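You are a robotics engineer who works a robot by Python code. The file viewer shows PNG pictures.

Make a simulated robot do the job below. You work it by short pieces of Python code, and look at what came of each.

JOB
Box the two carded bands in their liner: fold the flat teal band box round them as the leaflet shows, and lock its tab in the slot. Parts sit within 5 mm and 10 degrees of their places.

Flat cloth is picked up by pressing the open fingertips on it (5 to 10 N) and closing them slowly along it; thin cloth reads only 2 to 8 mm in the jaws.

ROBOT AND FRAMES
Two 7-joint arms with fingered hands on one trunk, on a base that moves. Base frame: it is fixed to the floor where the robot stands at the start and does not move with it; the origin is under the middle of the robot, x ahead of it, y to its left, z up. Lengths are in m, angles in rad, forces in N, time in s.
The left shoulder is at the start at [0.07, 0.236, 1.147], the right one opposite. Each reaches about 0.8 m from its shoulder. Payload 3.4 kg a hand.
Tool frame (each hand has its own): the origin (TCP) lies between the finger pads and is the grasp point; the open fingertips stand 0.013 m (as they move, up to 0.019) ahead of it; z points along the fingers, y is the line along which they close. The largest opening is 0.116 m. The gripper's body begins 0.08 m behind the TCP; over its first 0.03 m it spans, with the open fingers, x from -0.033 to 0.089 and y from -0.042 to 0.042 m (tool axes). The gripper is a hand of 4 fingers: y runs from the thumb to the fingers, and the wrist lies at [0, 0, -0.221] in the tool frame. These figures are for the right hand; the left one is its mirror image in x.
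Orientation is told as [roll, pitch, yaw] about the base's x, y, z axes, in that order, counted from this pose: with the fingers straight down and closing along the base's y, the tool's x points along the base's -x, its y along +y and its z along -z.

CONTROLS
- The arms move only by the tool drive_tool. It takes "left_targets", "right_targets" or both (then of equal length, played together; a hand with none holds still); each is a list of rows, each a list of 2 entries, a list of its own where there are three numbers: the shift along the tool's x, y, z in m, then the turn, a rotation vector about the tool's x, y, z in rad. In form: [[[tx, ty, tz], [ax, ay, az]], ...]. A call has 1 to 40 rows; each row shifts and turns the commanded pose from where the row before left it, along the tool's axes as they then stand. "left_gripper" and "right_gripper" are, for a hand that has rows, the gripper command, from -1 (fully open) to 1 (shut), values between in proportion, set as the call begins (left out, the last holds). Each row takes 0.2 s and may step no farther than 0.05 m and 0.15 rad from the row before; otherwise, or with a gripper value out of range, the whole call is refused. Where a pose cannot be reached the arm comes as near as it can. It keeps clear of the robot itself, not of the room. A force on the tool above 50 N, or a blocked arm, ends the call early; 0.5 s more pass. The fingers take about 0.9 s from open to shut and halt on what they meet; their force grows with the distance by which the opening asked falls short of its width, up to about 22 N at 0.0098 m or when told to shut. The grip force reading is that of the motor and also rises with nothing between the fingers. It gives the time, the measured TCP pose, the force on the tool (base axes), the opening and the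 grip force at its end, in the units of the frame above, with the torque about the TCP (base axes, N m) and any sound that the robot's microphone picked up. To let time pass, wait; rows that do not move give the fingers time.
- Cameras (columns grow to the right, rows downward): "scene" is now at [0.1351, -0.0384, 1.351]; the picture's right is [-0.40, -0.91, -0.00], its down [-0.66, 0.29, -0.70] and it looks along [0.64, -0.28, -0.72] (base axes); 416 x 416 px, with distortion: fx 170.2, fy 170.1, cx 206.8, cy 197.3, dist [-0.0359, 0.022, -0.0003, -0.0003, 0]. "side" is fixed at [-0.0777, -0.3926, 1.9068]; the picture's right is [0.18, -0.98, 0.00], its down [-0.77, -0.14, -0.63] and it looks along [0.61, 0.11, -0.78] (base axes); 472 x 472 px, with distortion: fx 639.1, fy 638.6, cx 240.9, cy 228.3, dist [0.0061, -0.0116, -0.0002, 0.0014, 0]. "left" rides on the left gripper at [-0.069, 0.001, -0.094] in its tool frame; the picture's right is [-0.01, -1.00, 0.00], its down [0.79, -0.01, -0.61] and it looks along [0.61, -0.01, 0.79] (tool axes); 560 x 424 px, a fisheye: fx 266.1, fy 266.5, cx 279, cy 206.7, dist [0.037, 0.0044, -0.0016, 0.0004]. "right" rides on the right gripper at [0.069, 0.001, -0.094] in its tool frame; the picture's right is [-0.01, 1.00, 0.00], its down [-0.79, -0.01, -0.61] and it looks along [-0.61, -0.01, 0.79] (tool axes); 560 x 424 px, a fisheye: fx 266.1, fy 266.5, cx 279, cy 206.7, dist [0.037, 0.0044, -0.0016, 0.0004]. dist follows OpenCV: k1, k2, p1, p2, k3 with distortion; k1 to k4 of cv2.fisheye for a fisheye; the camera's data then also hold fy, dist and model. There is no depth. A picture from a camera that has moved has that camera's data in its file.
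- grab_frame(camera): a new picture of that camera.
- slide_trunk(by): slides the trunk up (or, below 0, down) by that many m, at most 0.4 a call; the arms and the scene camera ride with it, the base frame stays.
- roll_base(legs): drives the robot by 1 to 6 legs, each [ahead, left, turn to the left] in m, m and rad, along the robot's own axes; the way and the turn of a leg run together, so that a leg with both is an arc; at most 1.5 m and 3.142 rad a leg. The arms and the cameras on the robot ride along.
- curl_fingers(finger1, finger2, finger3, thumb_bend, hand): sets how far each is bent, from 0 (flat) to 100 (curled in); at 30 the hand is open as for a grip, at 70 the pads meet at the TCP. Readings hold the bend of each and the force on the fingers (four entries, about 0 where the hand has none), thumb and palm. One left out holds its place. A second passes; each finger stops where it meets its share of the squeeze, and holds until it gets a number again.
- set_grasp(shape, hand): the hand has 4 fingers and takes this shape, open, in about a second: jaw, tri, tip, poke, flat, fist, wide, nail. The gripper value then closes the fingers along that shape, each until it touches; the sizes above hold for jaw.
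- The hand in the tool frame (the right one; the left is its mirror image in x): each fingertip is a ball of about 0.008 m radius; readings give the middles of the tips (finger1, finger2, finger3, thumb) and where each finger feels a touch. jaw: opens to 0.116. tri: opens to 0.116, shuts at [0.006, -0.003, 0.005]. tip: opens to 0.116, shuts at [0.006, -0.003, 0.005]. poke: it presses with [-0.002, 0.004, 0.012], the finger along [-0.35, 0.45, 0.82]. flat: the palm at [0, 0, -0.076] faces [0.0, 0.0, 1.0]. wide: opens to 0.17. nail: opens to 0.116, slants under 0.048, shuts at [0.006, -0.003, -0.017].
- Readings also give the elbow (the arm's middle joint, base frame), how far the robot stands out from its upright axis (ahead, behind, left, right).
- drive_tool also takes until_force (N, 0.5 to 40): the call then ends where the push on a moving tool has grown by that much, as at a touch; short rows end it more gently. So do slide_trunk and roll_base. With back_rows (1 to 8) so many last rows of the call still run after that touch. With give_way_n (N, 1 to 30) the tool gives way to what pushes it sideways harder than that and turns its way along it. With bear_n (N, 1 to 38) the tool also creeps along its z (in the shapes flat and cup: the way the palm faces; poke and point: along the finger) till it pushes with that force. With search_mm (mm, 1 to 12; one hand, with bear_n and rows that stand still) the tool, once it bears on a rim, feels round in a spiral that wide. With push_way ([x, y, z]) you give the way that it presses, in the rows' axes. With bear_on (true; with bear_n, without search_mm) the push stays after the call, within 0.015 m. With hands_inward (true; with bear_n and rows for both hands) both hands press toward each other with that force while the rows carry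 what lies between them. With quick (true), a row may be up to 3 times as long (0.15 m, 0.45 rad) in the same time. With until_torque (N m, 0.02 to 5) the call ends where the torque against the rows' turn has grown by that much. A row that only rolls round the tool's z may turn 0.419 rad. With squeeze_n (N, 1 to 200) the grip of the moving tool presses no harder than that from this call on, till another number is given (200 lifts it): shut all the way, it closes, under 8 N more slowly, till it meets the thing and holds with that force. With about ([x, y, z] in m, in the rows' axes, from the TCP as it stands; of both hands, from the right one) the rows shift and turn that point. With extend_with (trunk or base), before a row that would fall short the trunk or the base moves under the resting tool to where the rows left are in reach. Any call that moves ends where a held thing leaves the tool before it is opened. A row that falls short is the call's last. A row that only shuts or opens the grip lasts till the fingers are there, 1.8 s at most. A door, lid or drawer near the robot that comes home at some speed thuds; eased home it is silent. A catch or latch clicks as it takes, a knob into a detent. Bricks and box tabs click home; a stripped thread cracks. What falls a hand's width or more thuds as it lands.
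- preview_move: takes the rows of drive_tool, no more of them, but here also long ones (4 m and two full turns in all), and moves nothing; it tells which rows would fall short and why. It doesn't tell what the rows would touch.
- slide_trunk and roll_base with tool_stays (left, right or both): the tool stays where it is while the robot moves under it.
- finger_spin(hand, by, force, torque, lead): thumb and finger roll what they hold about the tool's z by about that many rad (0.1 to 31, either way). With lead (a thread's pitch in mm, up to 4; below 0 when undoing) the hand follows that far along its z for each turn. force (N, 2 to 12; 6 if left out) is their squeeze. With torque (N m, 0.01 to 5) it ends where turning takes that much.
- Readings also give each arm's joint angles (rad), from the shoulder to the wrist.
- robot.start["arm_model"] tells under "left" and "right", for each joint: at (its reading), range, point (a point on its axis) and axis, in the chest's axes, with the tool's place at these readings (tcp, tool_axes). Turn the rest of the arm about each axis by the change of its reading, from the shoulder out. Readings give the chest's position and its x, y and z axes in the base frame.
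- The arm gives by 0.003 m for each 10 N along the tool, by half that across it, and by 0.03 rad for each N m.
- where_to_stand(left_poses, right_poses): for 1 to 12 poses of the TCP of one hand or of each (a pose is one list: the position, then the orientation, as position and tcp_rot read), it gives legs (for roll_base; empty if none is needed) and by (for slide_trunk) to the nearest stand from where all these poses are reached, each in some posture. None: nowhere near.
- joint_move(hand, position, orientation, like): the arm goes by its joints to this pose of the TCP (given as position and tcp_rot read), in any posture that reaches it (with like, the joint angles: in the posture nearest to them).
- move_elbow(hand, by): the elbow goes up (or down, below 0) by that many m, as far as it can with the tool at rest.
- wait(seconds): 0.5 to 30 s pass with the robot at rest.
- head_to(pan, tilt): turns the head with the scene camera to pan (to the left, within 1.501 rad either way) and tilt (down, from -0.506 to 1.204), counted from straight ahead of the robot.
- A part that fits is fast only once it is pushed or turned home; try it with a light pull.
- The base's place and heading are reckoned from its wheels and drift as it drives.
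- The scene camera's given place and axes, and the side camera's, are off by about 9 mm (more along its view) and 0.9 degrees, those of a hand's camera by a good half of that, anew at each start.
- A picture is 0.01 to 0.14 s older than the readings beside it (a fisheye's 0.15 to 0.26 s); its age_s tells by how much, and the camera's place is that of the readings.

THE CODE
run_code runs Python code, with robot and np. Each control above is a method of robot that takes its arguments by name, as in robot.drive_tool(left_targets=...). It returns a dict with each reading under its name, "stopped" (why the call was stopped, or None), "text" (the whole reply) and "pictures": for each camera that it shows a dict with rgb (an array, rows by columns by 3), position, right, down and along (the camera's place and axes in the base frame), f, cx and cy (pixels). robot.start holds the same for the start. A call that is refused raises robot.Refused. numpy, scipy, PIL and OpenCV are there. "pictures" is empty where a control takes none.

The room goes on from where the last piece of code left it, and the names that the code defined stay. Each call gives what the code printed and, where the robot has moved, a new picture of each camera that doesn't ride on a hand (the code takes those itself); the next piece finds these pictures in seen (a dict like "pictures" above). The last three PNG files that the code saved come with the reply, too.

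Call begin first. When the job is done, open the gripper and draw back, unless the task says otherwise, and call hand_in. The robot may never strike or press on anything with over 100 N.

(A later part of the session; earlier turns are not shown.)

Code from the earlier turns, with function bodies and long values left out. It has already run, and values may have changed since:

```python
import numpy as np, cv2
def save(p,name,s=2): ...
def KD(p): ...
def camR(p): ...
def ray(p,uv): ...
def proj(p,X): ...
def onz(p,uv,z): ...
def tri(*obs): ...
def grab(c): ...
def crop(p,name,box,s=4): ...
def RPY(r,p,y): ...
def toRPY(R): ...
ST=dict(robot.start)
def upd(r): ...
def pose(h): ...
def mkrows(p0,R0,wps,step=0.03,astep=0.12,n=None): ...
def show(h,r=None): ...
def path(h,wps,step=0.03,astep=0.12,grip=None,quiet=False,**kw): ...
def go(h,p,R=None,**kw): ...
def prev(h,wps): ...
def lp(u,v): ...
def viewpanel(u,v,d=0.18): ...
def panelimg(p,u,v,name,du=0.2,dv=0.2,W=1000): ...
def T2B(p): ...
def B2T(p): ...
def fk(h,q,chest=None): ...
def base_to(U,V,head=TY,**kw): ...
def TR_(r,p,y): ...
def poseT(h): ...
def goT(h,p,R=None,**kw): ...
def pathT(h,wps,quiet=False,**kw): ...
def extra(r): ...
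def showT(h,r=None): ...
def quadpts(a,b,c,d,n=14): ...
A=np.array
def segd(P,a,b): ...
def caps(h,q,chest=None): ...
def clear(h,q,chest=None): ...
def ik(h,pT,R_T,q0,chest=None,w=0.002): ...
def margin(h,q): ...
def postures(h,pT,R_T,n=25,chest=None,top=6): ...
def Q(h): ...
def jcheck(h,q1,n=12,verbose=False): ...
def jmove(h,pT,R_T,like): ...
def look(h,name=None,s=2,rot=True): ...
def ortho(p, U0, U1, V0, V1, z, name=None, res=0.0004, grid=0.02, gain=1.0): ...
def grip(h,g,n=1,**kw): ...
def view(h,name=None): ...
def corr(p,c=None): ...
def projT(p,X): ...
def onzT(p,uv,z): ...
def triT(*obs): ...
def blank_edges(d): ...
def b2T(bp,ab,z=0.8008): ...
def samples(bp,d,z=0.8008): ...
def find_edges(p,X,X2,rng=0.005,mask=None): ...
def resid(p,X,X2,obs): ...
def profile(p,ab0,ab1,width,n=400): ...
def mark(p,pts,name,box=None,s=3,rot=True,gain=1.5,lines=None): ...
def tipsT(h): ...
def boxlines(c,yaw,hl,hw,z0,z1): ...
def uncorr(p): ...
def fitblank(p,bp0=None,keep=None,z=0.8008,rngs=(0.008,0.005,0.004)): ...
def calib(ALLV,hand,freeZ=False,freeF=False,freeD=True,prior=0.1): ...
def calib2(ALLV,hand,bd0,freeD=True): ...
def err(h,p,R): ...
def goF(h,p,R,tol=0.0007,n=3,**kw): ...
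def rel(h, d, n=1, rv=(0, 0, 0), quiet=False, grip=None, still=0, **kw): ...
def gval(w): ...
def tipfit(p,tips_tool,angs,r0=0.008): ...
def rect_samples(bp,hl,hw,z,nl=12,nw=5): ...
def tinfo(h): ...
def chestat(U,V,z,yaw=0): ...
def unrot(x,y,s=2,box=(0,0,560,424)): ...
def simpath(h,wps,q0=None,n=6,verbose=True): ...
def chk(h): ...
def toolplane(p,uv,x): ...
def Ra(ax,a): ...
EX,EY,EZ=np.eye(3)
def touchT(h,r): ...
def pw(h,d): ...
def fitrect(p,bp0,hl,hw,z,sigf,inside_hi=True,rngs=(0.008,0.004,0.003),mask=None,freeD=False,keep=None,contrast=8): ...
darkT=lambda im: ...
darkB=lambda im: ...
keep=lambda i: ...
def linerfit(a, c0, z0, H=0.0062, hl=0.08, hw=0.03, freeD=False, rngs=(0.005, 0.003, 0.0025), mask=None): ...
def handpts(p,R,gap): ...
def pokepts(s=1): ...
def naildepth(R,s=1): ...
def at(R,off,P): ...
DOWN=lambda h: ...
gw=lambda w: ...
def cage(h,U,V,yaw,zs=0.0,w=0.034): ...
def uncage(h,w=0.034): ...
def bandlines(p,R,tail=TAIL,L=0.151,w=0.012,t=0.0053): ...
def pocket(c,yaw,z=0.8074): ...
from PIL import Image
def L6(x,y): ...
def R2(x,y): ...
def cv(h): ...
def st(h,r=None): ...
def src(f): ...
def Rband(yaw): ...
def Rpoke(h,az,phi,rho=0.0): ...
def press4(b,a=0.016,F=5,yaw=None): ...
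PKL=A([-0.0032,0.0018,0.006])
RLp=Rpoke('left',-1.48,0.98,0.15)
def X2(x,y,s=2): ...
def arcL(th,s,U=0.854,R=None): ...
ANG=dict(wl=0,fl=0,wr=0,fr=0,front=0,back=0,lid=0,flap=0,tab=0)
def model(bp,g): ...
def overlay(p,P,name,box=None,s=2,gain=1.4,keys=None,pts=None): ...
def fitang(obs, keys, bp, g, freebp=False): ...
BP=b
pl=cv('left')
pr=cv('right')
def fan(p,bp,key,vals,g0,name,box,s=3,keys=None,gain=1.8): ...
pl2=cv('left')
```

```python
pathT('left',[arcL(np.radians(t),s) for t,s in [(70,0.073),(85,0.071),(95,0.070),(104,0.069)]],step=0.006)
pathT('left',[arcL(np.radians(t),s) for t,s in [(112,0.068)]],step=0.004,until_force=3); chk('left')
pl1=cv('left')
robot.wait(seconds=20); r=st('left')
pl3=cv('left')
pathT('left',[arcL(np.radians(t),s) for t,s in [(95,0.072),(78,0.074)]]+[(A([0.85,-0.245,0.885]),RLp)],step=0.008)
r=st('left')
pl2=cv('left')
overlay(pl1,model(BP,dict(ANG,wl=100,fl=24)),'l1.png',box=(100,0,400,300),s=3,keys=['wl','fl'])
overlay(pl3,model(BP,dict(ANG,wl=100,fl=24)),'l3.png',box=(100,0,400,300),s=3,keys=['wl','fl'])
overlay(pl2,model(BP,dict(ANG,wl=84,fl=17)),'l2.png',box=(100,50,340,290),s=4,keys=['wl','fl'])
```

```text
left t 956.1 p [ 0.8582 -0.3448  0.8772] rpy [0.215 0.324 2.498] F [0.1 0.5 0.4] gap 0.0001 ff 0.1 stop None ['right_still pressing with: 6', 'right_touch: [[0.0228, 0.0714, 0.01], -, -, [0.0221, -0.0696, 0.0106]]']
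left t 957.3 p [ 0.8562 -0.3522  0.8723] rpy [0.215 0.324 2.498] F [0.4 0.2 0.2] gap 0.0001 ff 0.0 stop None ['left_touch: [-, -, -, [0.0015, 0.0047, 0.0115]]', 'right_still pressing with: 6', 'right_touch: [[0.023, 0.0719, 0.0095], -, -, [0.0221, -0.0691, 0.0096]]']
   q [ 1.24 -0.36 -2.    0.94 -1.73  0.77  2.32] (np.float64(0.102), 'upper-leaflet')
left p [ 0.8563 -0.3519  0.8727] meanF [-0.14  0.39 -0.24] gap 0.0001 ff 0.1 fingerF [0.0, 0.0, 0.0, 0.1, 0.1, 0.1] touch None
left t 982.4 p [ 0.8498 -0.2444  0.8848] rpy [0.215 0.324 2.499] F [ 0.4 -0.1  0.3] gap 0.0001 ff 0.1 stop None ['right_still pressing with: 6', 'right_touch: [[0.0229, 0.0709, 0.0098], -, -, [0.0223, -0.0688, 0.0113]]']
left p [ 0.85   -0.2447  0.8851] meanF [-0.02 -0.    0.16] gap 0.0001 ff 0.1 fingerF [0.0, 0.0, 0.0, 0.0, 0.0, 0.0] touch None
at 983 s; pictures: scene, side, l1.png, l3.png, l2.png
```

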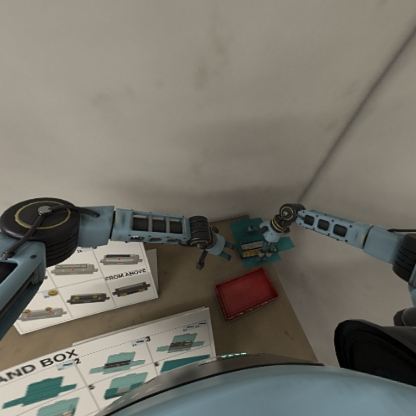

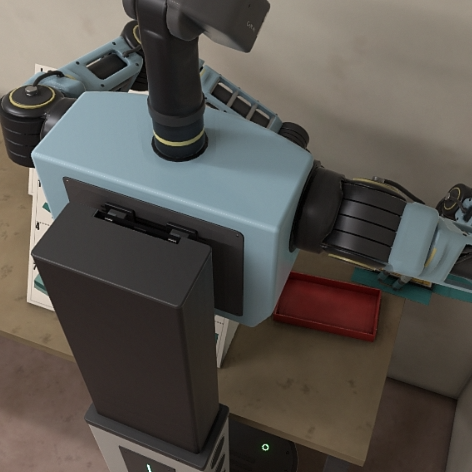

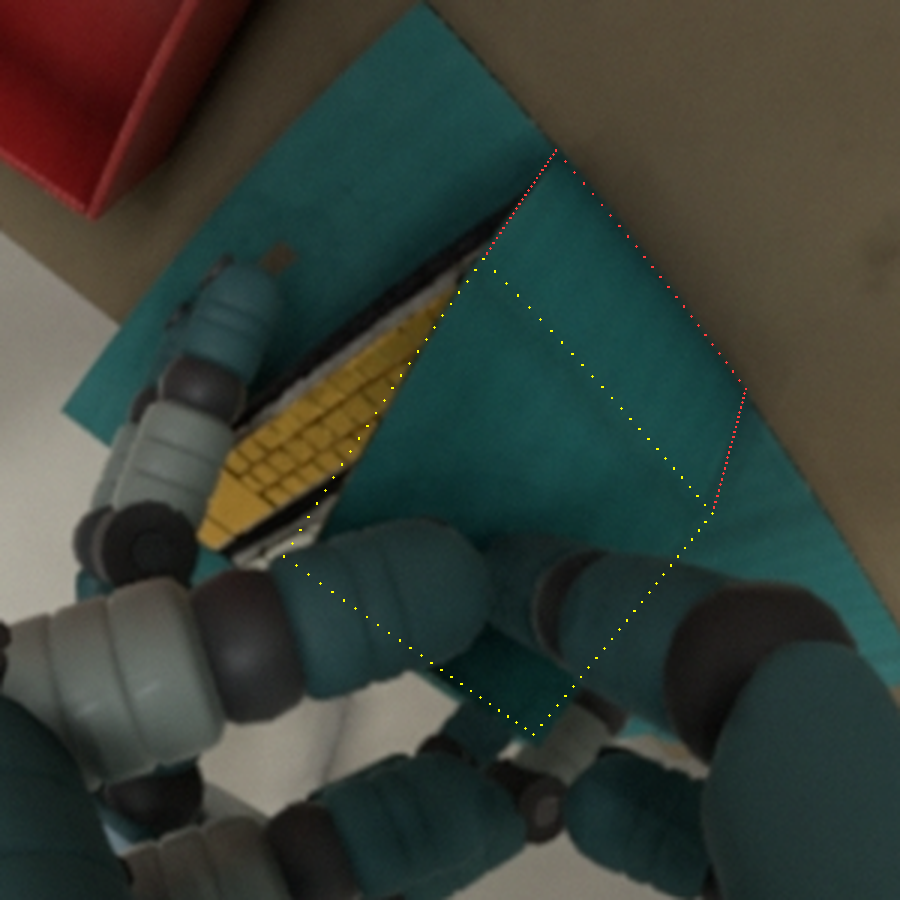

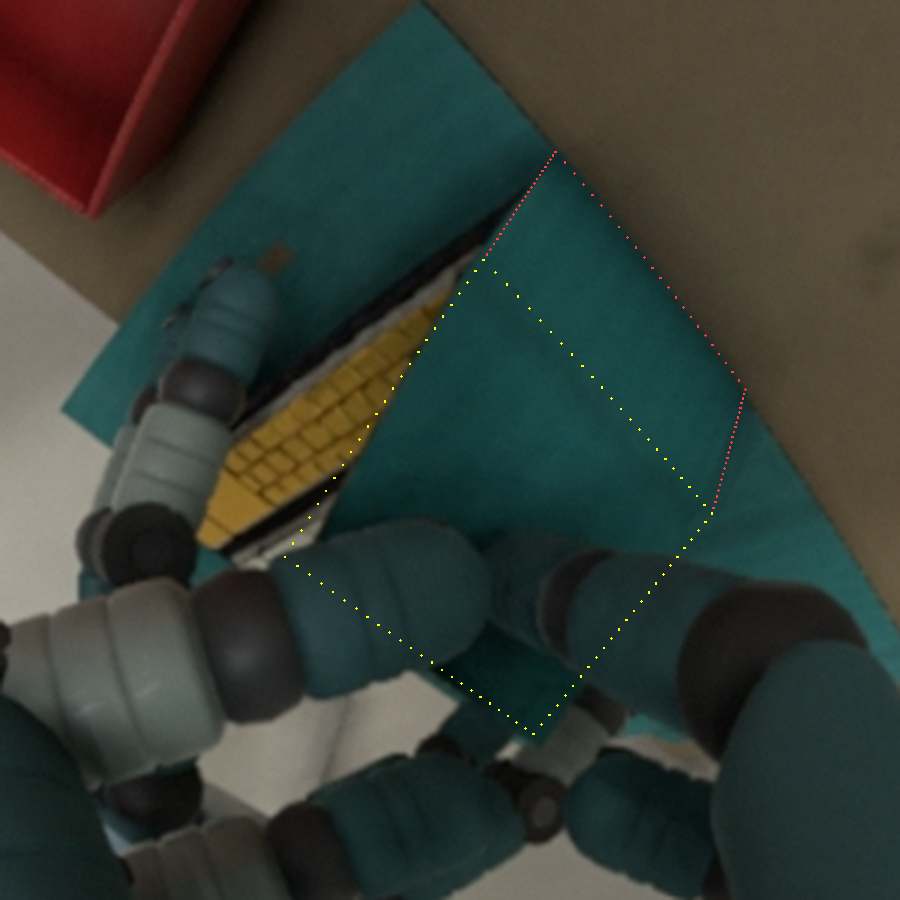

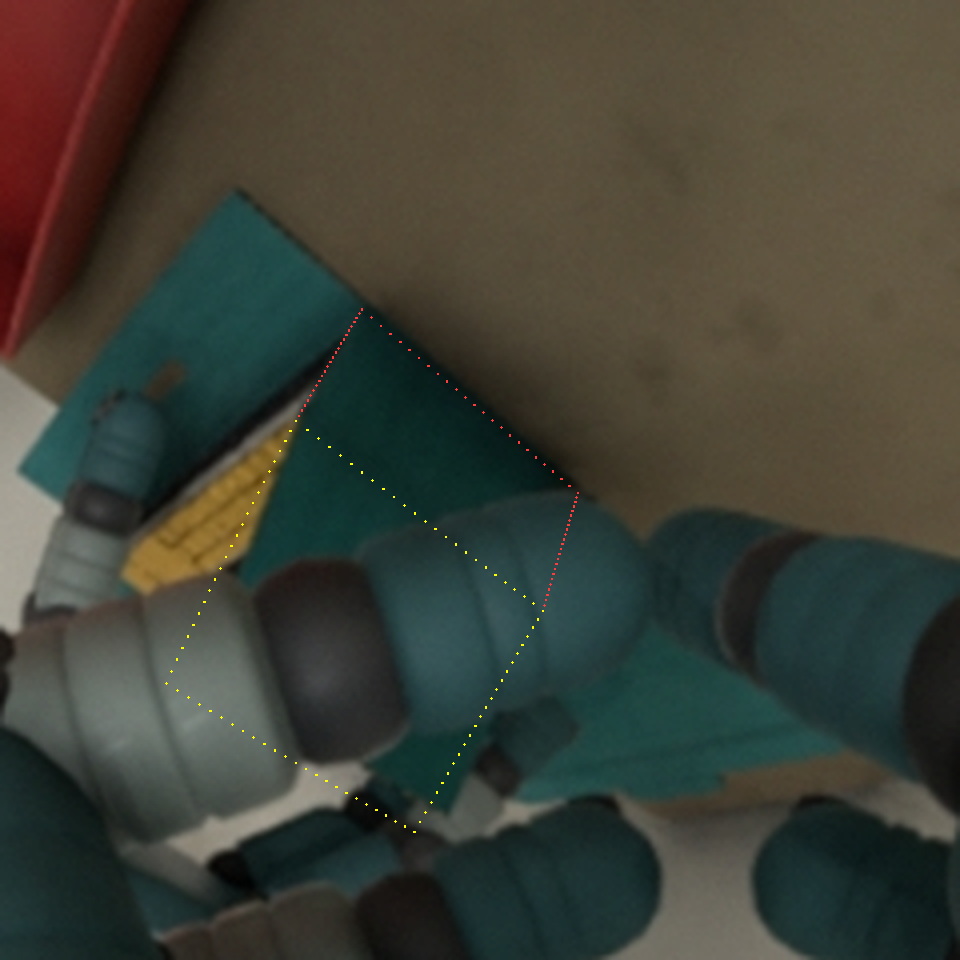

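```python
ANG.update(wl=82,fl=9)
rel('right',(0,-0.004,0.03),5)
goT('right',A([0.85,-0.50,0.90]),Ra(EX,-0.2)@RPY(0,0,np.pi/2),step=0.015,astep=0.1)
r=st('right'); chk('right'); print(B2T(A(r['right_elbow'])),r['stands out'])
pr=cv('right')
Image.fromarray(pr['rgb']).resize((1120,848),Image.LANCZOS).save('r.png')
ortho(pr,0.2,1.2,-1.0,-0.3,0.0,'o.png',res=0.001,gain=1.6,grid=0.05)
```

```text
right t 985.0 p [ 0.8703 -0.4181  0.8473] rpy [-0.    -0.419  1.574] F [-0.1  0.4 -0.9] gap 0.116 ff 0.1 stop None []
right t 986.9 p [ 0.8496 -0.4991  0.8997] rpy [0.    0.199 1.572] F [-0.2 -0.5  0.2] gap 0.116 ff 0.0 stop None []
right p [ 0.8498 -0.4988  0.9   ] meanF [ 0.17  0.32 -0.28] gap 0.116 ff 0.0 fingerF [0.0, 0.1, 0.1, 0.1, 0.1, 0.1] touch None
   q [ 0.78  1.24 -1.24  1.88 -2.1   1.38  0.7 ] (np.float64(0.082), 'upper-rwall')
[ 0.6064 -0.6075  1.2241] [0.477, 0.263, 0.299, 0.557]
at 988 s; pictures: scene, side, r.png, o.png
```

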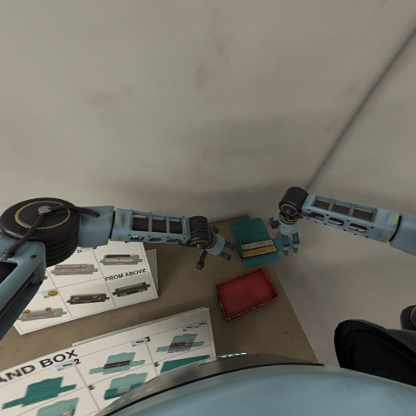

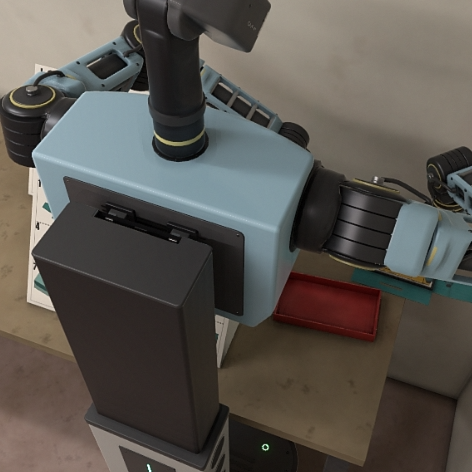

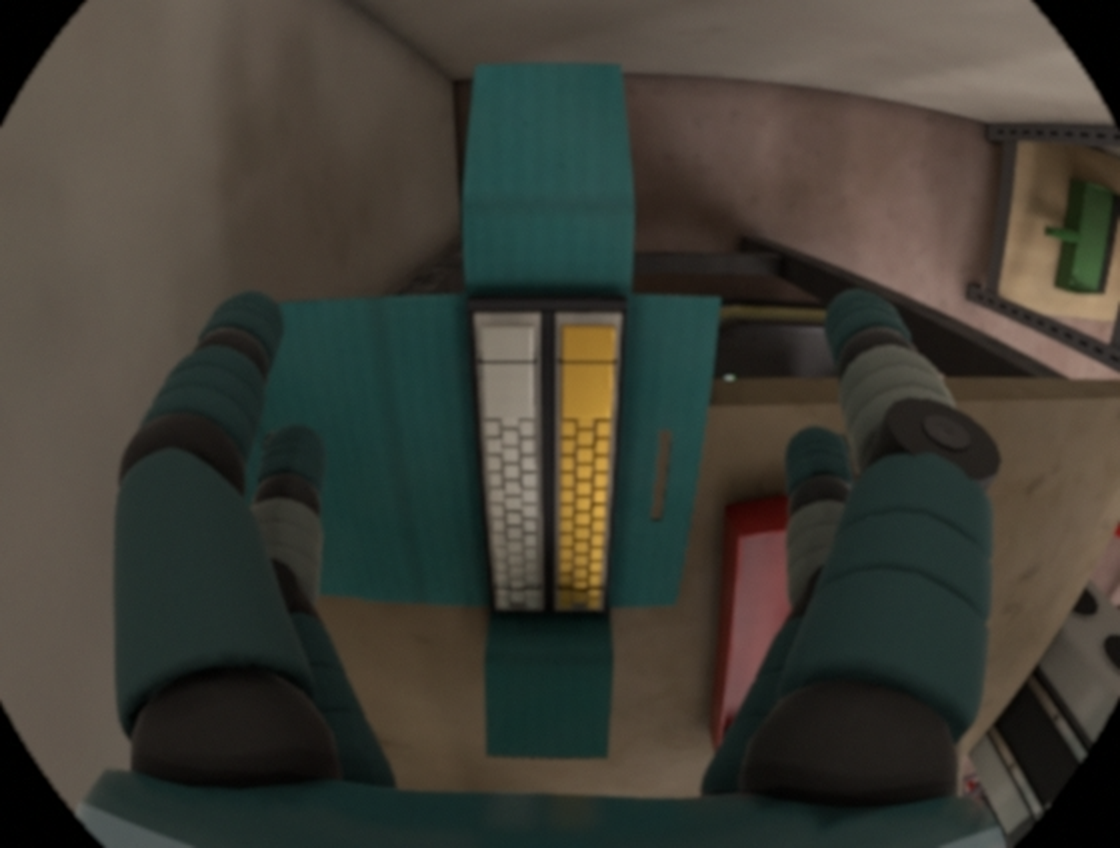

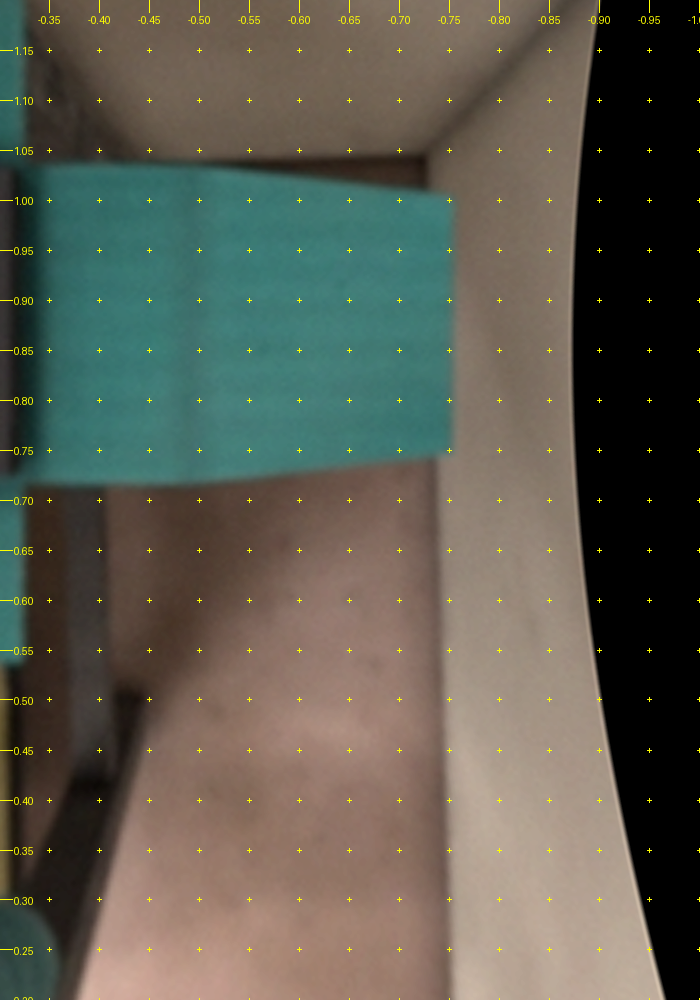

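```python
obs=[(pr,X2(476,65),'fr',2),(pr,X2(620,65),'fr',1),(pr,X2(465,205),'wr',2),(pr,X2(633,205),'wr',1),(pr,X2(721,296),'front',1),(pr,X2(679,605),'front',2),(pr,X2(486,756),'fl',2),(pr,X2(607,757),'fl',1),(pr,X2(487,660),'wl',2),(pr,X2(611,660),'wl',1)]
b,g=fitang(obs,['wr','fr','wl','fl'],BP,ANG,True)
print(model(b,g)['fr'])
overlay(pr,model(b,g),'r.png')
RRp=Rpoke('right',1.3,0.95,0.0); PKR=A([0.0007,0,0.006])
print(np.round(RRp,2))
q=simpath('right',[(A([0.85,-0.56,0.90]),RRp),(A([0.85,-0.61,0.86]),RRp),(A([0.85,-0.61,0.785]),RRp),(A([0.85,-0.48,0.88]),RRp)])
for n,a_,b_,r_ in caps('right',ik('right',A([0.85,-0.605,0.785]),RRp,q)[0]): print(n,np.round(a_,3),np.round(b_,3),r_)
```

```text
{'wr': -3.8, 'fr': 2.2, 'wl': 77.7, 'fl': 8.3} [ 0.8536 -0.4197 -0.0017] res px [-0.9  0.9  1.6  0.5 -0.3 -0.3 -0.  -0.4 -0.3 -0.6 -1.4 -1.1 -0.9  0.   1.5  0.5 -0.8 -0.   1.2  0.7]
[[ 0.8224 -0.5351  0.7984]
 [ 0.8268 -0.587   0.797 ]
 [ 0.8808 -0.5871  0.797 ]
 [ 0.8854 -0.5352  0.7984]]
[[-0.92 -0.39  0.09]
 [-0.35  0.88  0.32]
 [-0.21  0.27 -0.94]]
[ 0.85 -0.56  0.9 ] 0.0 [ 0.63  1.45 -1.14  1.54 -1.27  0.98  1.06] 0.98 (np.float64(0.047), 'wrist-rwall') worst (np.float64(0.047), 'wrist-rwall')
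[ 0.85 -0.61  0.86] 0.0 [ 0.6   1.34 -1.14  1.24 -1.19  1.    0.82] 1.0 (np.float64(-0.002), 'wrist-rwall') worst (np.float64(-0.002), 'wrist-rwall')
[ 0.85  -0.61   0.785] 0.0 [ 0.56  1.11 -1.16  0.93 -1.16  0.96  0.66] 0.89 (np.float64(0.0), 'wrist-rwall') worst (np.float64(-0.002), 'wrist-rwall')
[ 0.85 -0.48  0.88] 0.0 [ 0.64  1.38 -1.19  1.71 -1.48  0.89  1.35] 0.8 (np.float64(0.069), 'upper-rwall') worst (np.float64(-0.002), 'wrist-rwall')
upper [ 0.519 -0.358  1.297] [ 0.602 -0.591  1.177] 0.06
fore [ 0.602 -0.591  1.177] [ 0.83  -0.677  0.994] 0.05
wrist [ 0.819 -0.697  0.985] [ 0.842 -0.656  1.002] 0.048
neck [ 0.83  -0.677  0.994] [ 0.84  -0.641  0.889] 0.045
cam [ 0.813 -0.651  0.882] [ 0.772 -0.663  0.864] 0.018
fing [ 0.84  -0.641  0.889] [ 0.847 -0.615  0.813] 0.035
at 988 s; pictures: r.png
```

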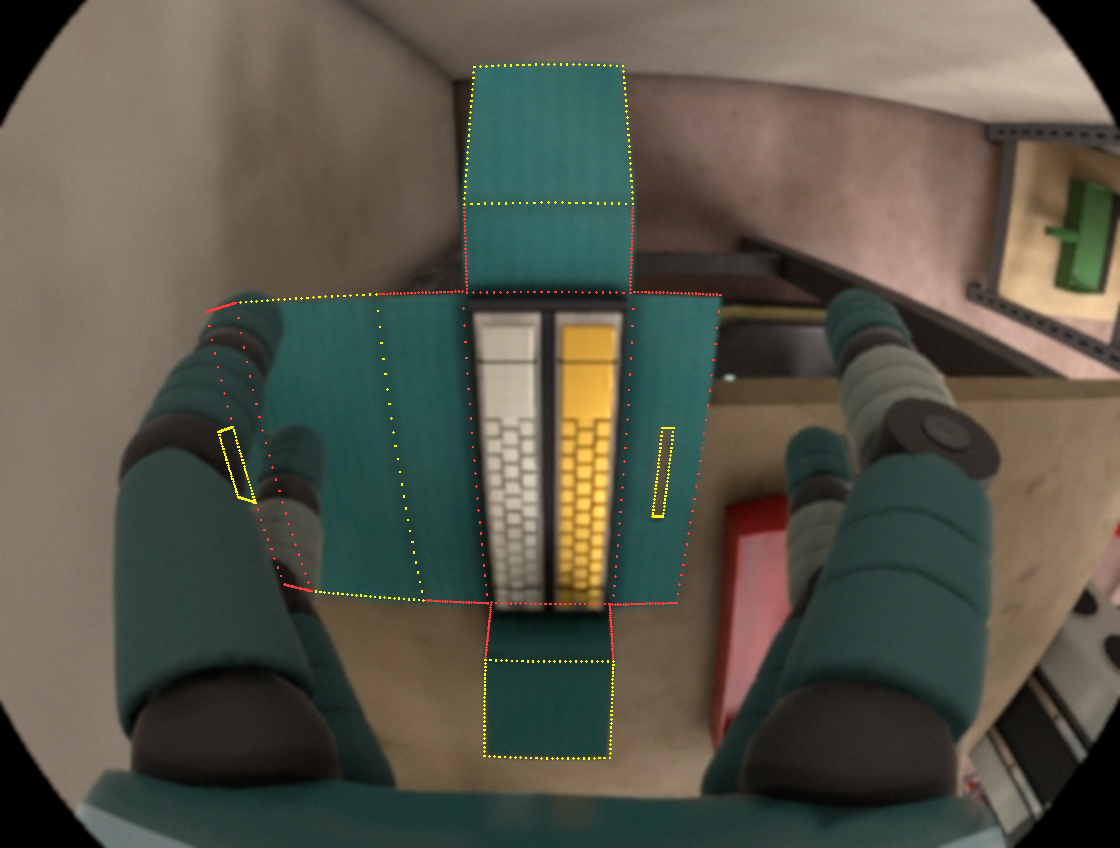

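```python
BP=b; ANG.update(wl=78,fl=8,wr=-3,fr=1)
RF=Ra(EY,-1.0)@RPY(0,0,np.pi/2); OF2=A([-0.019,0.066,0.005])
wp=[(A([0.84,-0.55,0.93]),Ra(EY,-0.5)@RPY(0,0,np.pi/2)),(at(RF,OF2,(0.79,-0.562,0.84)),RF),(at(RF,OF2,(0.80,-0.562,0.778)),RF),(at(RF,OF2,(0.836,-0.562,0.778)),RF),(at(RF,OF2,(0.84,-0.50,0.86)),RF)]
q=simpath('right',wp)
for n,a_,b_,r_ in caps('right',ik('right',*wp[3],q)[0]): print(n,np.round(a_,3),np.round(b_,3),r_)
```

```text
[ 0.84 -0.55  0.93] 0.0 [ 0.67  1.75 -1.37  2.11 -2.3   0.5   0.83] 0.41 (np.float64(0.058), 'upper-rwall') worst (np.float64(0.057), 'upper-rwall')
[ 0.8215 -0.581   0.8982] 0.0369 [ 1.82  2.16 -2.55  2.   -2.84  0.04  0.79] 0.02 (np.float64(0.062), 'cam-rwall') worst (np.float64(0.057), 'upper-rwall')
[ 0.8315 -0.581   0.8362] 0.0 [ 1.22  1.37 -2.55  1.69 -1.18 -0.81 -0.32] 0.02 (np.float64(0.051), 'neck-table') worst (np.float64(0.051), 'neck-table')
[ 0.8675 -0.581   0.8362] 0.0 [ 1.24  1.31 -2.51  1.63 -1.12 -0.76 -0.31] 0.06 (np.float64(0.051), 'neck-table') worst (np.float64(0.051), 'neck-table')
[ 0.8715 -0.519   0.9182] 0.0 [ 1.43  1.6  -2.42  2.06 -0.78 -0.62 -0.91] 0.14 (np.float64(0.058), 'upper-rwall') worst (np.float64(0.051), 'neck-table')
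upper [ 0.519 -0.358  1.297] [ 0.591 -0.618  1.245] 0.06
fore [ 0.591 -0.618  1.245] [ 0.681 -0.581  0.956] 0.05
wrist [ 0.677 -0.605  0.949] [ 0.685 -0.557  0.963] 0.048
neck [ 0.681 -0.581  0.956] [ 0.775 -0.581  0.896] 0.045
cam [ 0.775 -0.611  0.896] [ 0.783 -0.656  0.89 ] 0.018
fing [ 0.775 -0.581  0.896] [ 0.842 -0.581  0.852] 0.035
at 988 s; pictures: none, as the robot has not moved
```

```python
for i in range(4):
    r=upd(robot.curl_fingers(finger1=68,finger2=68,finger3=22,thumb_bend=22,hand='right'))
    print(r['right_bend'],r['right_fingertips'])
RF=Ra(EY,-0.42)@RPY(0,0,np.pi/2); OF2=A(r['right_fingertips'][1])
wp=[(at(RF,OF2,(0.80,-0.562,0.88)),RF),(at(RF,OF2,(0.805,-0.562,0.775)),RF),(at(RF,OF2,(0.836,-0.562,0.775)),RF),(at(RF,OF2,(0.84,-0.50,0.86)),RF)]
q=simpath('right',wp)
print(np.round((RF@(A(r['right_fingertips'])-OF2).T).T,3))
```

```text
[57.0, 57.0, 22.0, 25.0] [[0.0186, 0.0252, 0.0087], [-0.0191, 0.0249, 0.0095], [-0.0189, -0.0742, 0.0019], [0.0194, -0.0741, 0.0016]]
[68.0, 68.0, 22.0, 25.0] [[0.0189, 0.0108, 0.0046], [-0.0194, 0.0113, 0.005], [-0.0189, -0.0742, 0.0019], [0.0194, -0.0741, 0.0016]]
[68.0, 68.0, 22.0, 25.0] [[0.0189, 0.0108, 0.0046], [-0.0194, 0.0113, 0.005], [-0.0189, -0.0742, 0.0019], [0.0194, -0.0741, 0.0016]]
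[68.0, 68.0, 22.0, 25.0] [[0.0189, 0.0108, 0.0046], [-0.0194, 0.0113, 0.005], [-0.0189, -0.0742, 0.0019], [0.0194, -0.0741, 0.0016]]
[ 0.8083 -0.5814  0.8892] 0.0 [ 0.6   1.73 -1.42  1.99 -2.2   0.41  0.7 ] 0.52 (np.float64(0.058), 'upper-rwall') worst (np.float64(0.057), 'upper-rwall')
[ 0.8133 -0.5814  0.7842] 0.0 [ 0.51  1.42 -1.49  1.65 -2.51  0.29  0.95] 0.35 (np.float64(0.04), 'neck-table') worst (np.float64(0.04), 'neck-table')
[ 0.8443 -0.5814  0.7842] 0.0 [ 0.61  1.36 -1.52  1.57 -2.31  0.32  0.76] 0.55 (np.float64(0.04), 'neck-table') worst (np.float64(0.04), 'neck-table')
[ 0.8483 -0.5194  0.8692] 0.0 [ 0.68  1.52 -1.43  1.98 -2.39  0.6   0.91] 0.47 (np.float64(0.061), 'upper-rwall') worst (np.float64(0.04), 'neck-table')
[[ 0.    -0.038  0.001]
 [ 0.     0.     0.   ]
 [ 0.077 -0.001  0.038]
 [ 0.077 -0.039  0.038]]
at 992 s; pictures: scene, side
```

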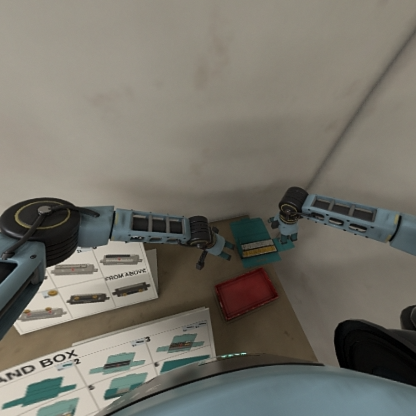

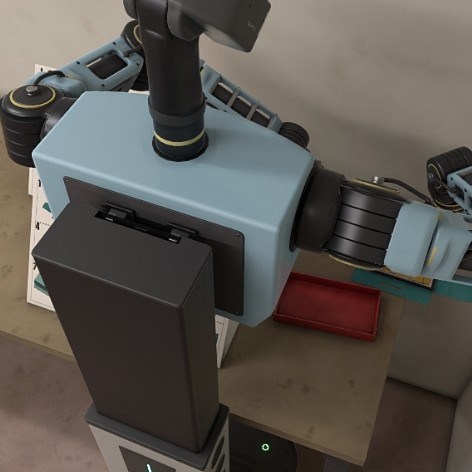

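```python
HR=A([BP[1]-0.0815,0.801])
def arcR(deg,s=0.052,U=0.837):
    th=np.radians(deg); d=0.0086+0.0045*max(np.cos(th),0)
    c=HR+s*A([-np.cos(th),np.sin(th)])+d*A([-np.sin(th),-np.cos(th)])
    return (at(RF,OF2,(U,c[0],c[1])),RF)
goT('right',at(RF,OF2,(0.80,-0.553,0.875)),RF,step=0.015,astep=0.1); chk('right')
goT('right',at(RF,OF2,(0.803,-0.553,0.779)),RF,step=0.008,until_force=3); chk('right')
goT('right',at(RF,OF2,(0.837,-0.553,0.779)),RF,step=0.005,until_force=3)
print(np.round(tipsT('right'),4))
pathT('right',[arcR(t) for t in (0,10,20,32,45)],step=0.004,until_force=3)
r=st('right'); pr=cv('right'); pl=cv('left')
overlay(pr,model(BP,dict(ANG,wr=42,fr=6)),'r.png')
```

```text
right t 993.9 p [ 0.8061 -0.5734  0.8837] rpy [-0.42   0.001  1.571] F [-0.2  0.2  0.3] gap 0.0696 ff 0.1 stop None []
   q [ 0.55  1.72 -1.39  2.02 -2.3   0.42  0.8 ] (np.float64(0.057), 'upper-rwall')
right t 998.2 p [ 0.8096 -0.5739  0.7901] rpy [-0.418  0.     1.571] F [-0.5  0.4 -0.9] gap 0.0696 ff 0.1 stop None []
   q [ 0.46  1.44 -1.44  1.72 -2.57  0.32  1.01] (np.float64(0.049), 'neck-table')
right t 1000.3 p [ 0.8478 -0.5708  0.7889] rpy [-0.425 -0.001  1.571] F [-0.7 -0.3 -0.2] gap 0.0696 ff 0.1 stop None []
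[[ 0.8398 -0.5897  0.7802]
 [ 0.8395 -0.5514  0.7797]
 [ 0.9161 -0.5519  0.8178]
 [ 0.9159 -0.5902  0.818 ]]
right t 1004.1 p [ 0.8457 -0.5645  0.8369] rpy [-0.416  0.     1.572] F [-0.6  0.2 -0.2] gap 0.0696 ff 0.7 stop None ['right_touch: [-, [-0.0237, 0.0102, -0.0047], -, -]']
right p [ 0.8457 -0.5646  0.837 ] meanF [-0.05 -0.55 -0.53] gap 0.0696 ff 0.7 fingerF [0.1, 0.4, 0.1, 0.1, 0.0, 0.1] touch [None, [-0.0234, 0.0125, -0.0013], None, None]
at 1006 s; pictures: scene, side, r.png
```

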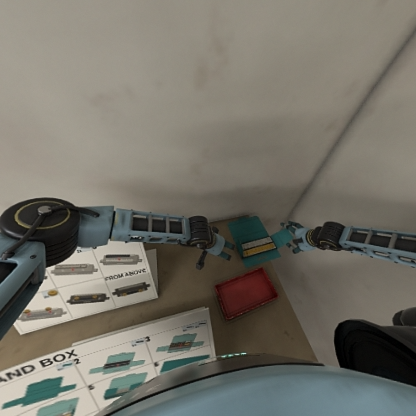

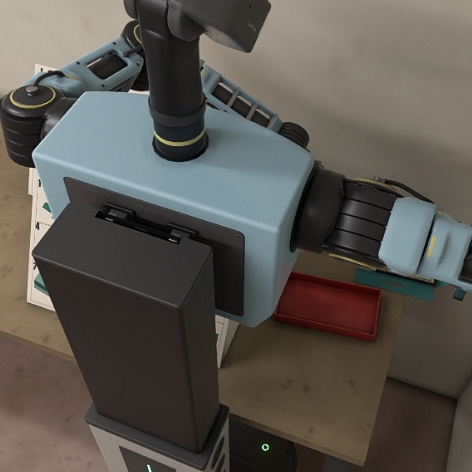

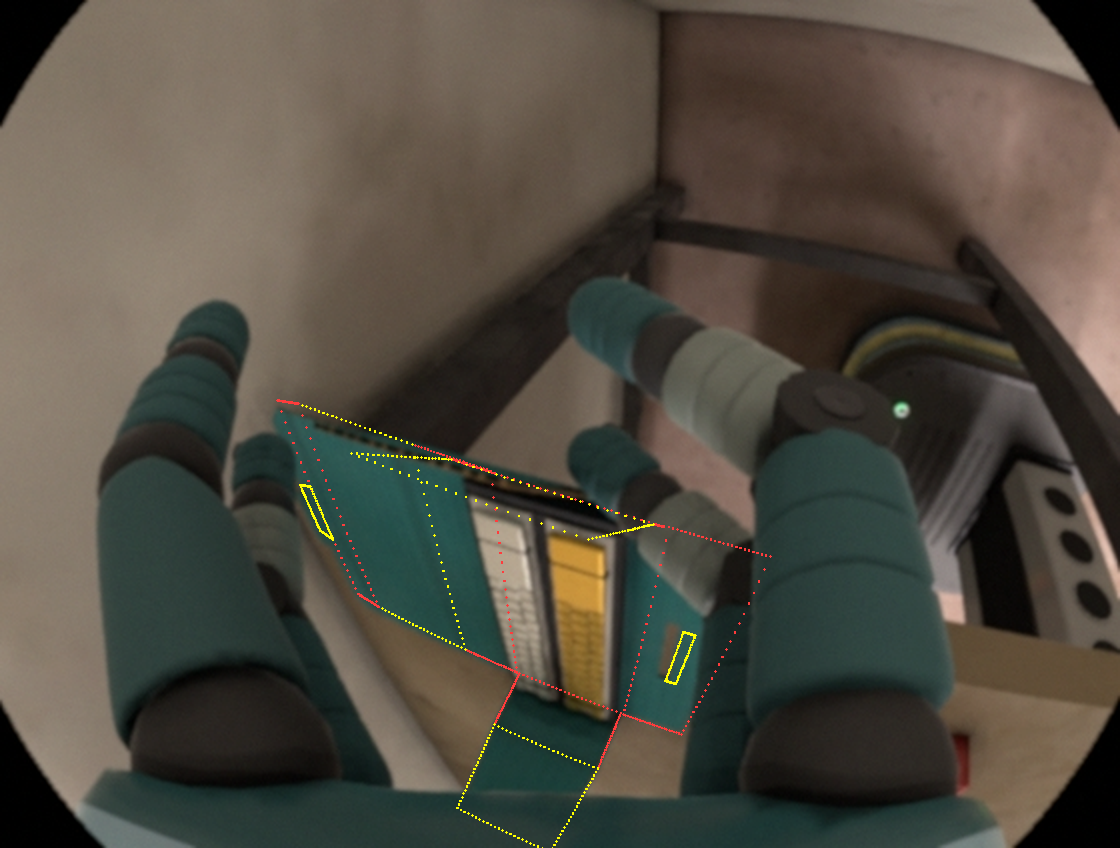

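```python
overlay(pr,None,'r.png',box=(120,170,400,410),s=4,gain=1.6)
overlay(pl,model(BP,dict(ANG,wr=42,fr=6)),'l.png',box=(60,0,380,300),s=3,gain=1.6,keys=['front','wl','back','lid'])
```

```text
at 1006 s; pictures: r.png, l.png
```

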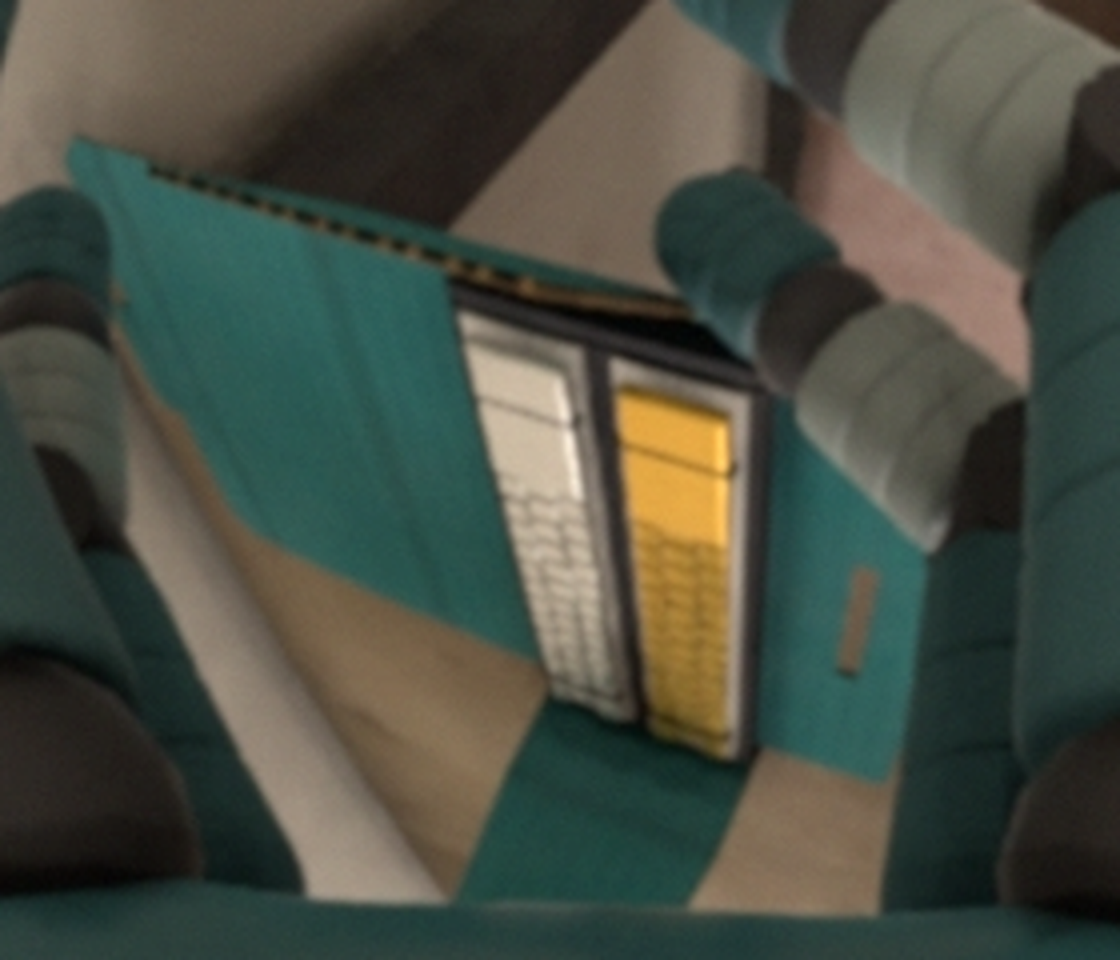

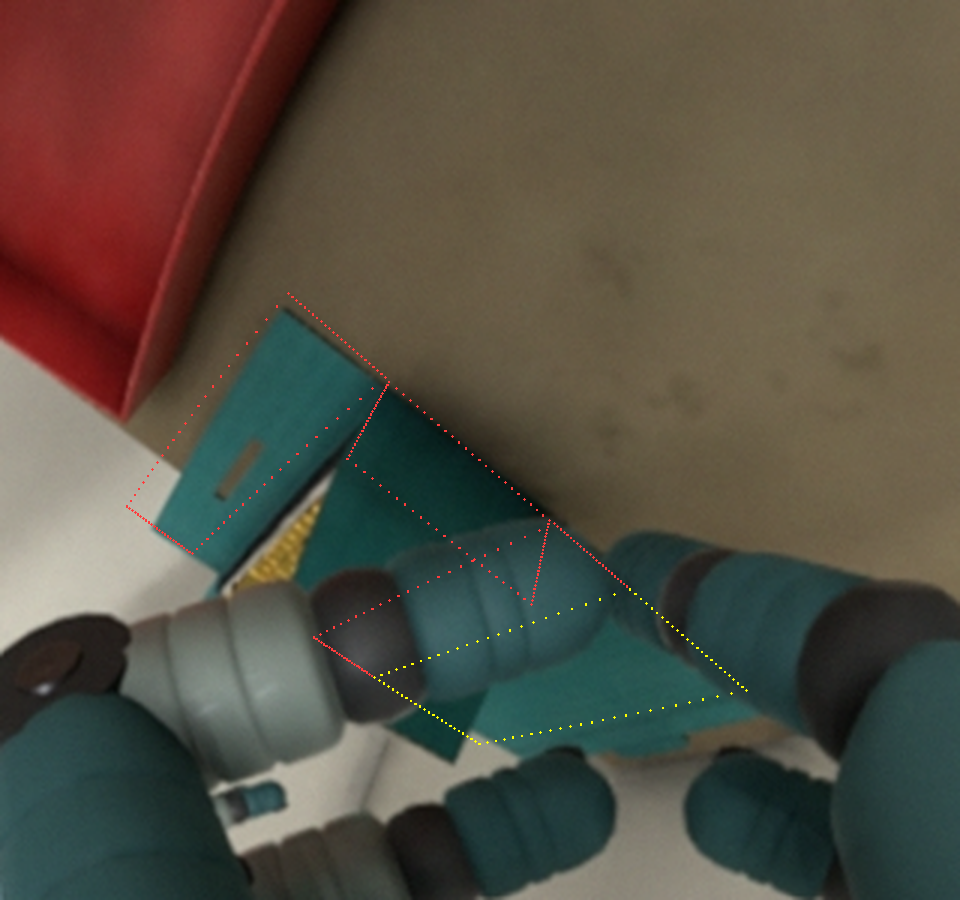

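```python
def XB(x,y,box,s): return (box[0]+(x+0.5)/s-0.5,box[1]+(y+0.5)/s-0.5)
Lb=(60,0); Rb_=(120,170)
for nm,a_,b_ in [('front left corner',(285,308),(884,783)),('slot right',(221,496),(869,570)),('slot left',(260,441),(848,672)),('floor front-left',(386,386),(760,745)),('flap right-back corner',(520,757),(74,140))]:
    print(nm,triT((pl,XB(*a_,Lb,3)),(pr,XB(*b_,Rb_,4))))
print(np.round(tipsT('right'),4))
```

```text
front left corner (array([ 0.788 , -0.3426,  0.8009]), [0.0006, 0.0006])
slot right (array([ 0.8115, -0.4454,  0.8003]), [0.0014, 0.0014])
slot left (array([ 0.8084, -0.4   ,  0.8005]), [0.001, 0.001])
floor front-left (array([ 0.8232, -0.3398,  0.8011]), [0.0002, 0.0002])
flap right-back corner (array([ 1.0096, -0.4925,  0.8001]), [0.0009, 0.0009])
[[ 0.8378 -0.5834  0.8284]
 [ 0.8364 -0.5459  0.8288]
 [ 0.9144 -0.5455  0.8652]
 [ 0.9142 -0.5838  0.8655]]
at 1006 s; pictures: none, as the robot has not moved
```

```python
BP=A([0.860,-0.419,0.07]); HR=A([-0.502,0.801])
pathT('right',[arcR(t,s,U) for t,s,U in [(55,0.054,0.840),(65,0.056,0.845),(78,0.058,0.850),(90,0.058,0.853),(106,0.058,0.854)]],step=0.004,until_force=3)
r=st('right'); pr=cv('right'); pl=cv('left')
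overlay(pr,model(BP,dict(ANG,wr=100,fr=12)),'r.png')
overlay(pl,model(BP,dict(ANG,wr=100,fr=12)),'l.png',box=(60,0,380,300),s=3,gain=1.6,keys=['front','wr','fr'])
```

```text
right t 1010.4 p [ 0.8627 -0.5147  0.8682] rpy [-0.421  0.002  1.572] F [ 0.5  0.1 -0.1] gap 0.0696 ff 0.1 stop None []
right p [ 0.8628 -0.5145  0.8682] meanF [ 0.25 -0.32  0.17] gap 0.0696 ff 0.0 fingerF [0.0, 0.0, 0.0, 0.0, 0.0, 0.1] touch None
at 1012 s; pictures: scene, side, r.png, l.png
```

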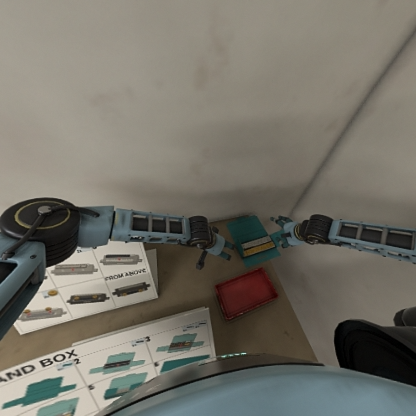

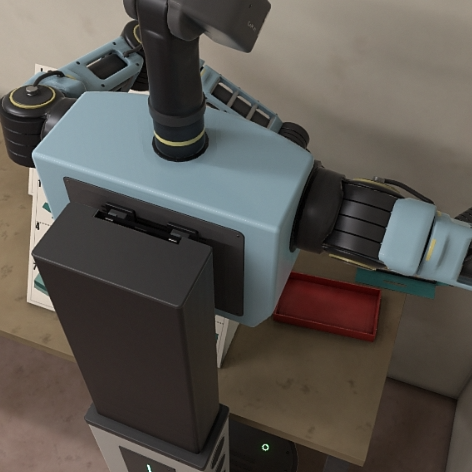

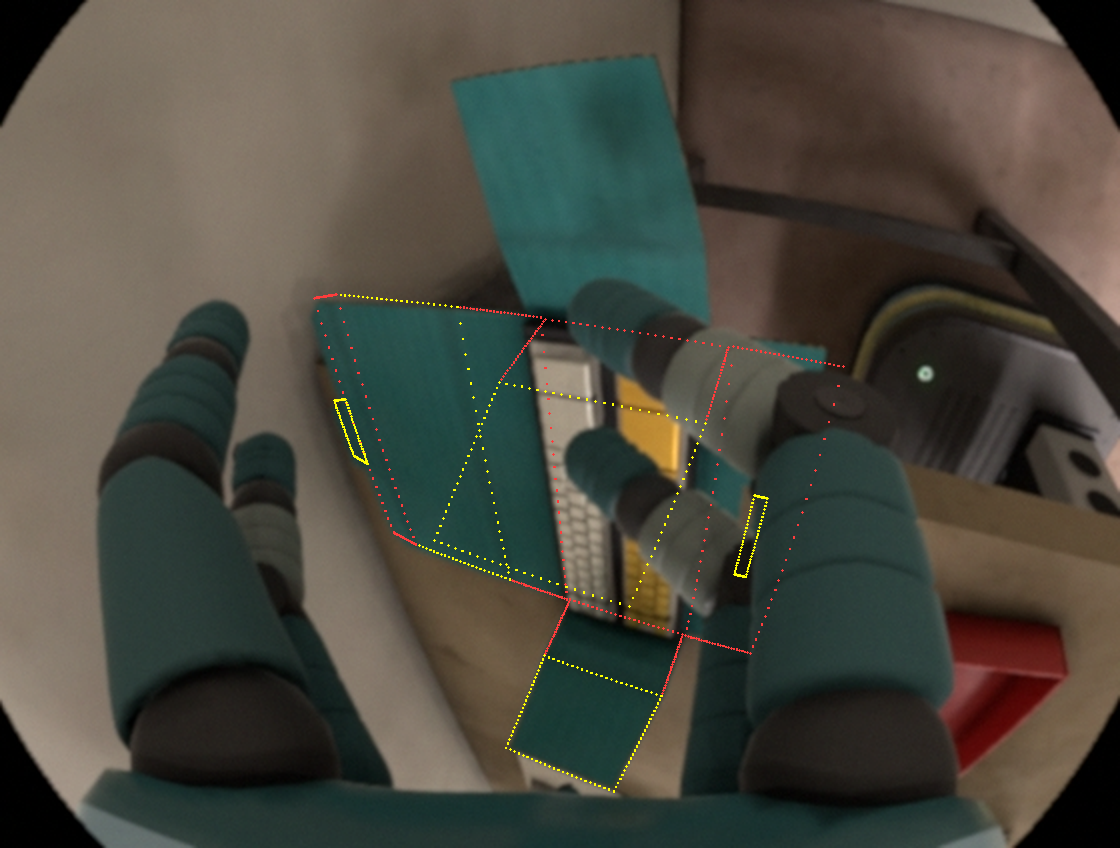

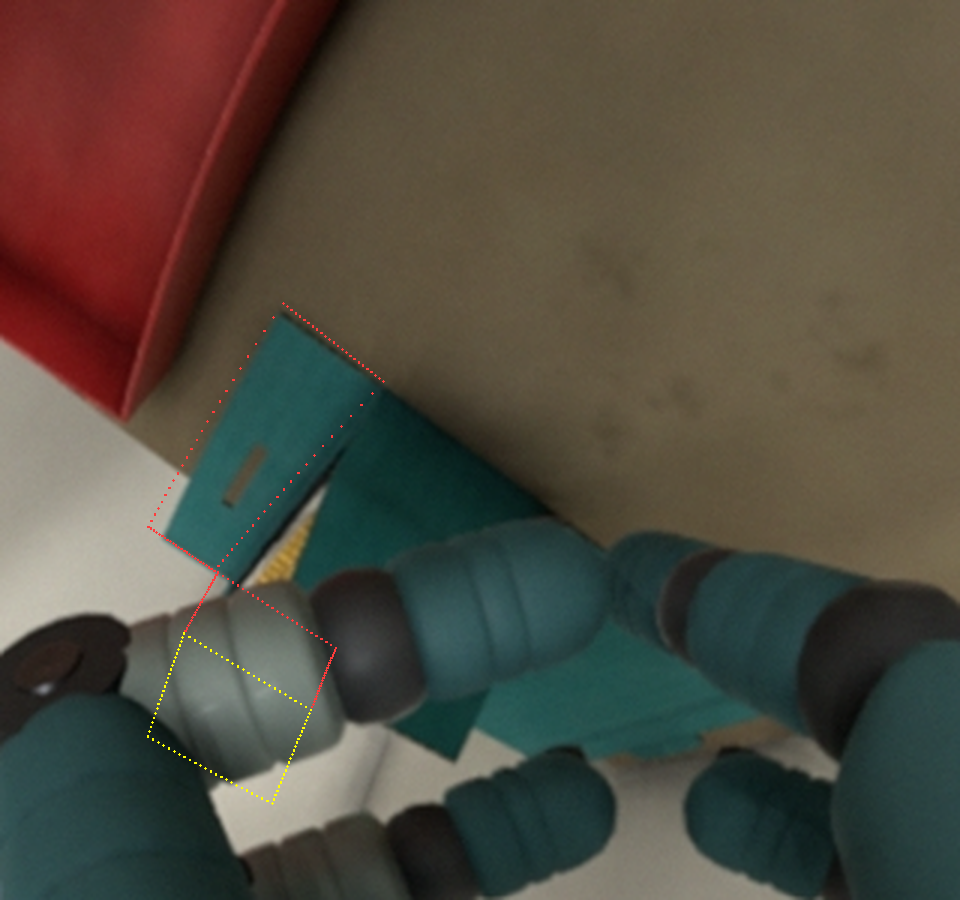

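```python
rel('right',(-0.02,0.02,0.07),5)
r=upd(robot.set_grasp(shape='jaw',hand='right'))
goT('right',A([0.80,-0.42,0.97]),RPY(0,0,np.pi/2+0.2),grip=-1); chk('right')
pathT('left',[(A([0.845,-0.24,0.98]),RLp),(A([0.80,-0.19,1.14]),Rpoke('left',-1.3,0.85,0.15))],step=0.025); chk('left')
ch=chestat(0.42+0.004,-0.085,1.30,-0.35)
for tip,Rr in [((0.845,-0.385,0.82),Rpoke('left',-1.3,1.0,0.1)),((0.845,-0.40,0.82),Rpoke('left',-1.0,0.9,0.0)),((0.853,-0.25,0.83),Rpoke('left',-1.4,1.0,0.0))]:
    q1,e=ik('left',at(Rr,PKL,tip),Rr,A([1.33,-0.09,-2.2,1.19,-1.6,0.6,2.3]),ch); print(np.round(q1,2),round(e,4),clear('left',q1,ch))
print(ST['chest position'],B2T(A(ST['chest position'])))
```

```text
right t 1013.4 p [ 0.8431 -0.4941  0.939 ] rpy [-0.424  0.     1.571] F [-0.5 -0.3 -0.8] gap 0.0696 ff 0.0 stop None []
right t 1015.7 p [ 0.8006 -0.4219  0.9731] rpy [0.    0.001 1.764] F [ 0.5 -0.   0. ] gap 0.1154 ff 0.1 stop None []
   q [ 0.9   1.41 -1.24  2.24 -1.86  1.38  0.65] (np.float64(0.066), 'upper-rwall')
left t 1018.5 p [ 0.798  -0.1926  1.1396] rpy [0.12  0.237 2.646] F [-0.8 -0.5 -0.1] gap 0.0001 ff 0.0 stop None []
   q [ 1.94  0.27 -1.68  2.   -1.44  1.22  2.8 ] (np.float64(0.148), 'cam-leaflet')
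[ 1.23 -0.27 -2.21  0.79 -1.64  0.6   2.74] 0.0 (np.float64(0.078), 'cam-table')
[ 0.98 -0.38 -1.61  0.48 -2.13  0.9   2.85] 0.007 (np.float64(0.059), 'upper-leaflet')
[ 1.37  0.27 -2.17  1.46 -1.91  0.54  2.87] 0.0001 (np.float64(0.034), 'fore-leaflet')
[0.4218, -0.2031, 1.2956] [ 0.4518 -0.1225  1.2956]
at 1019 s; pictures: scene, side
```

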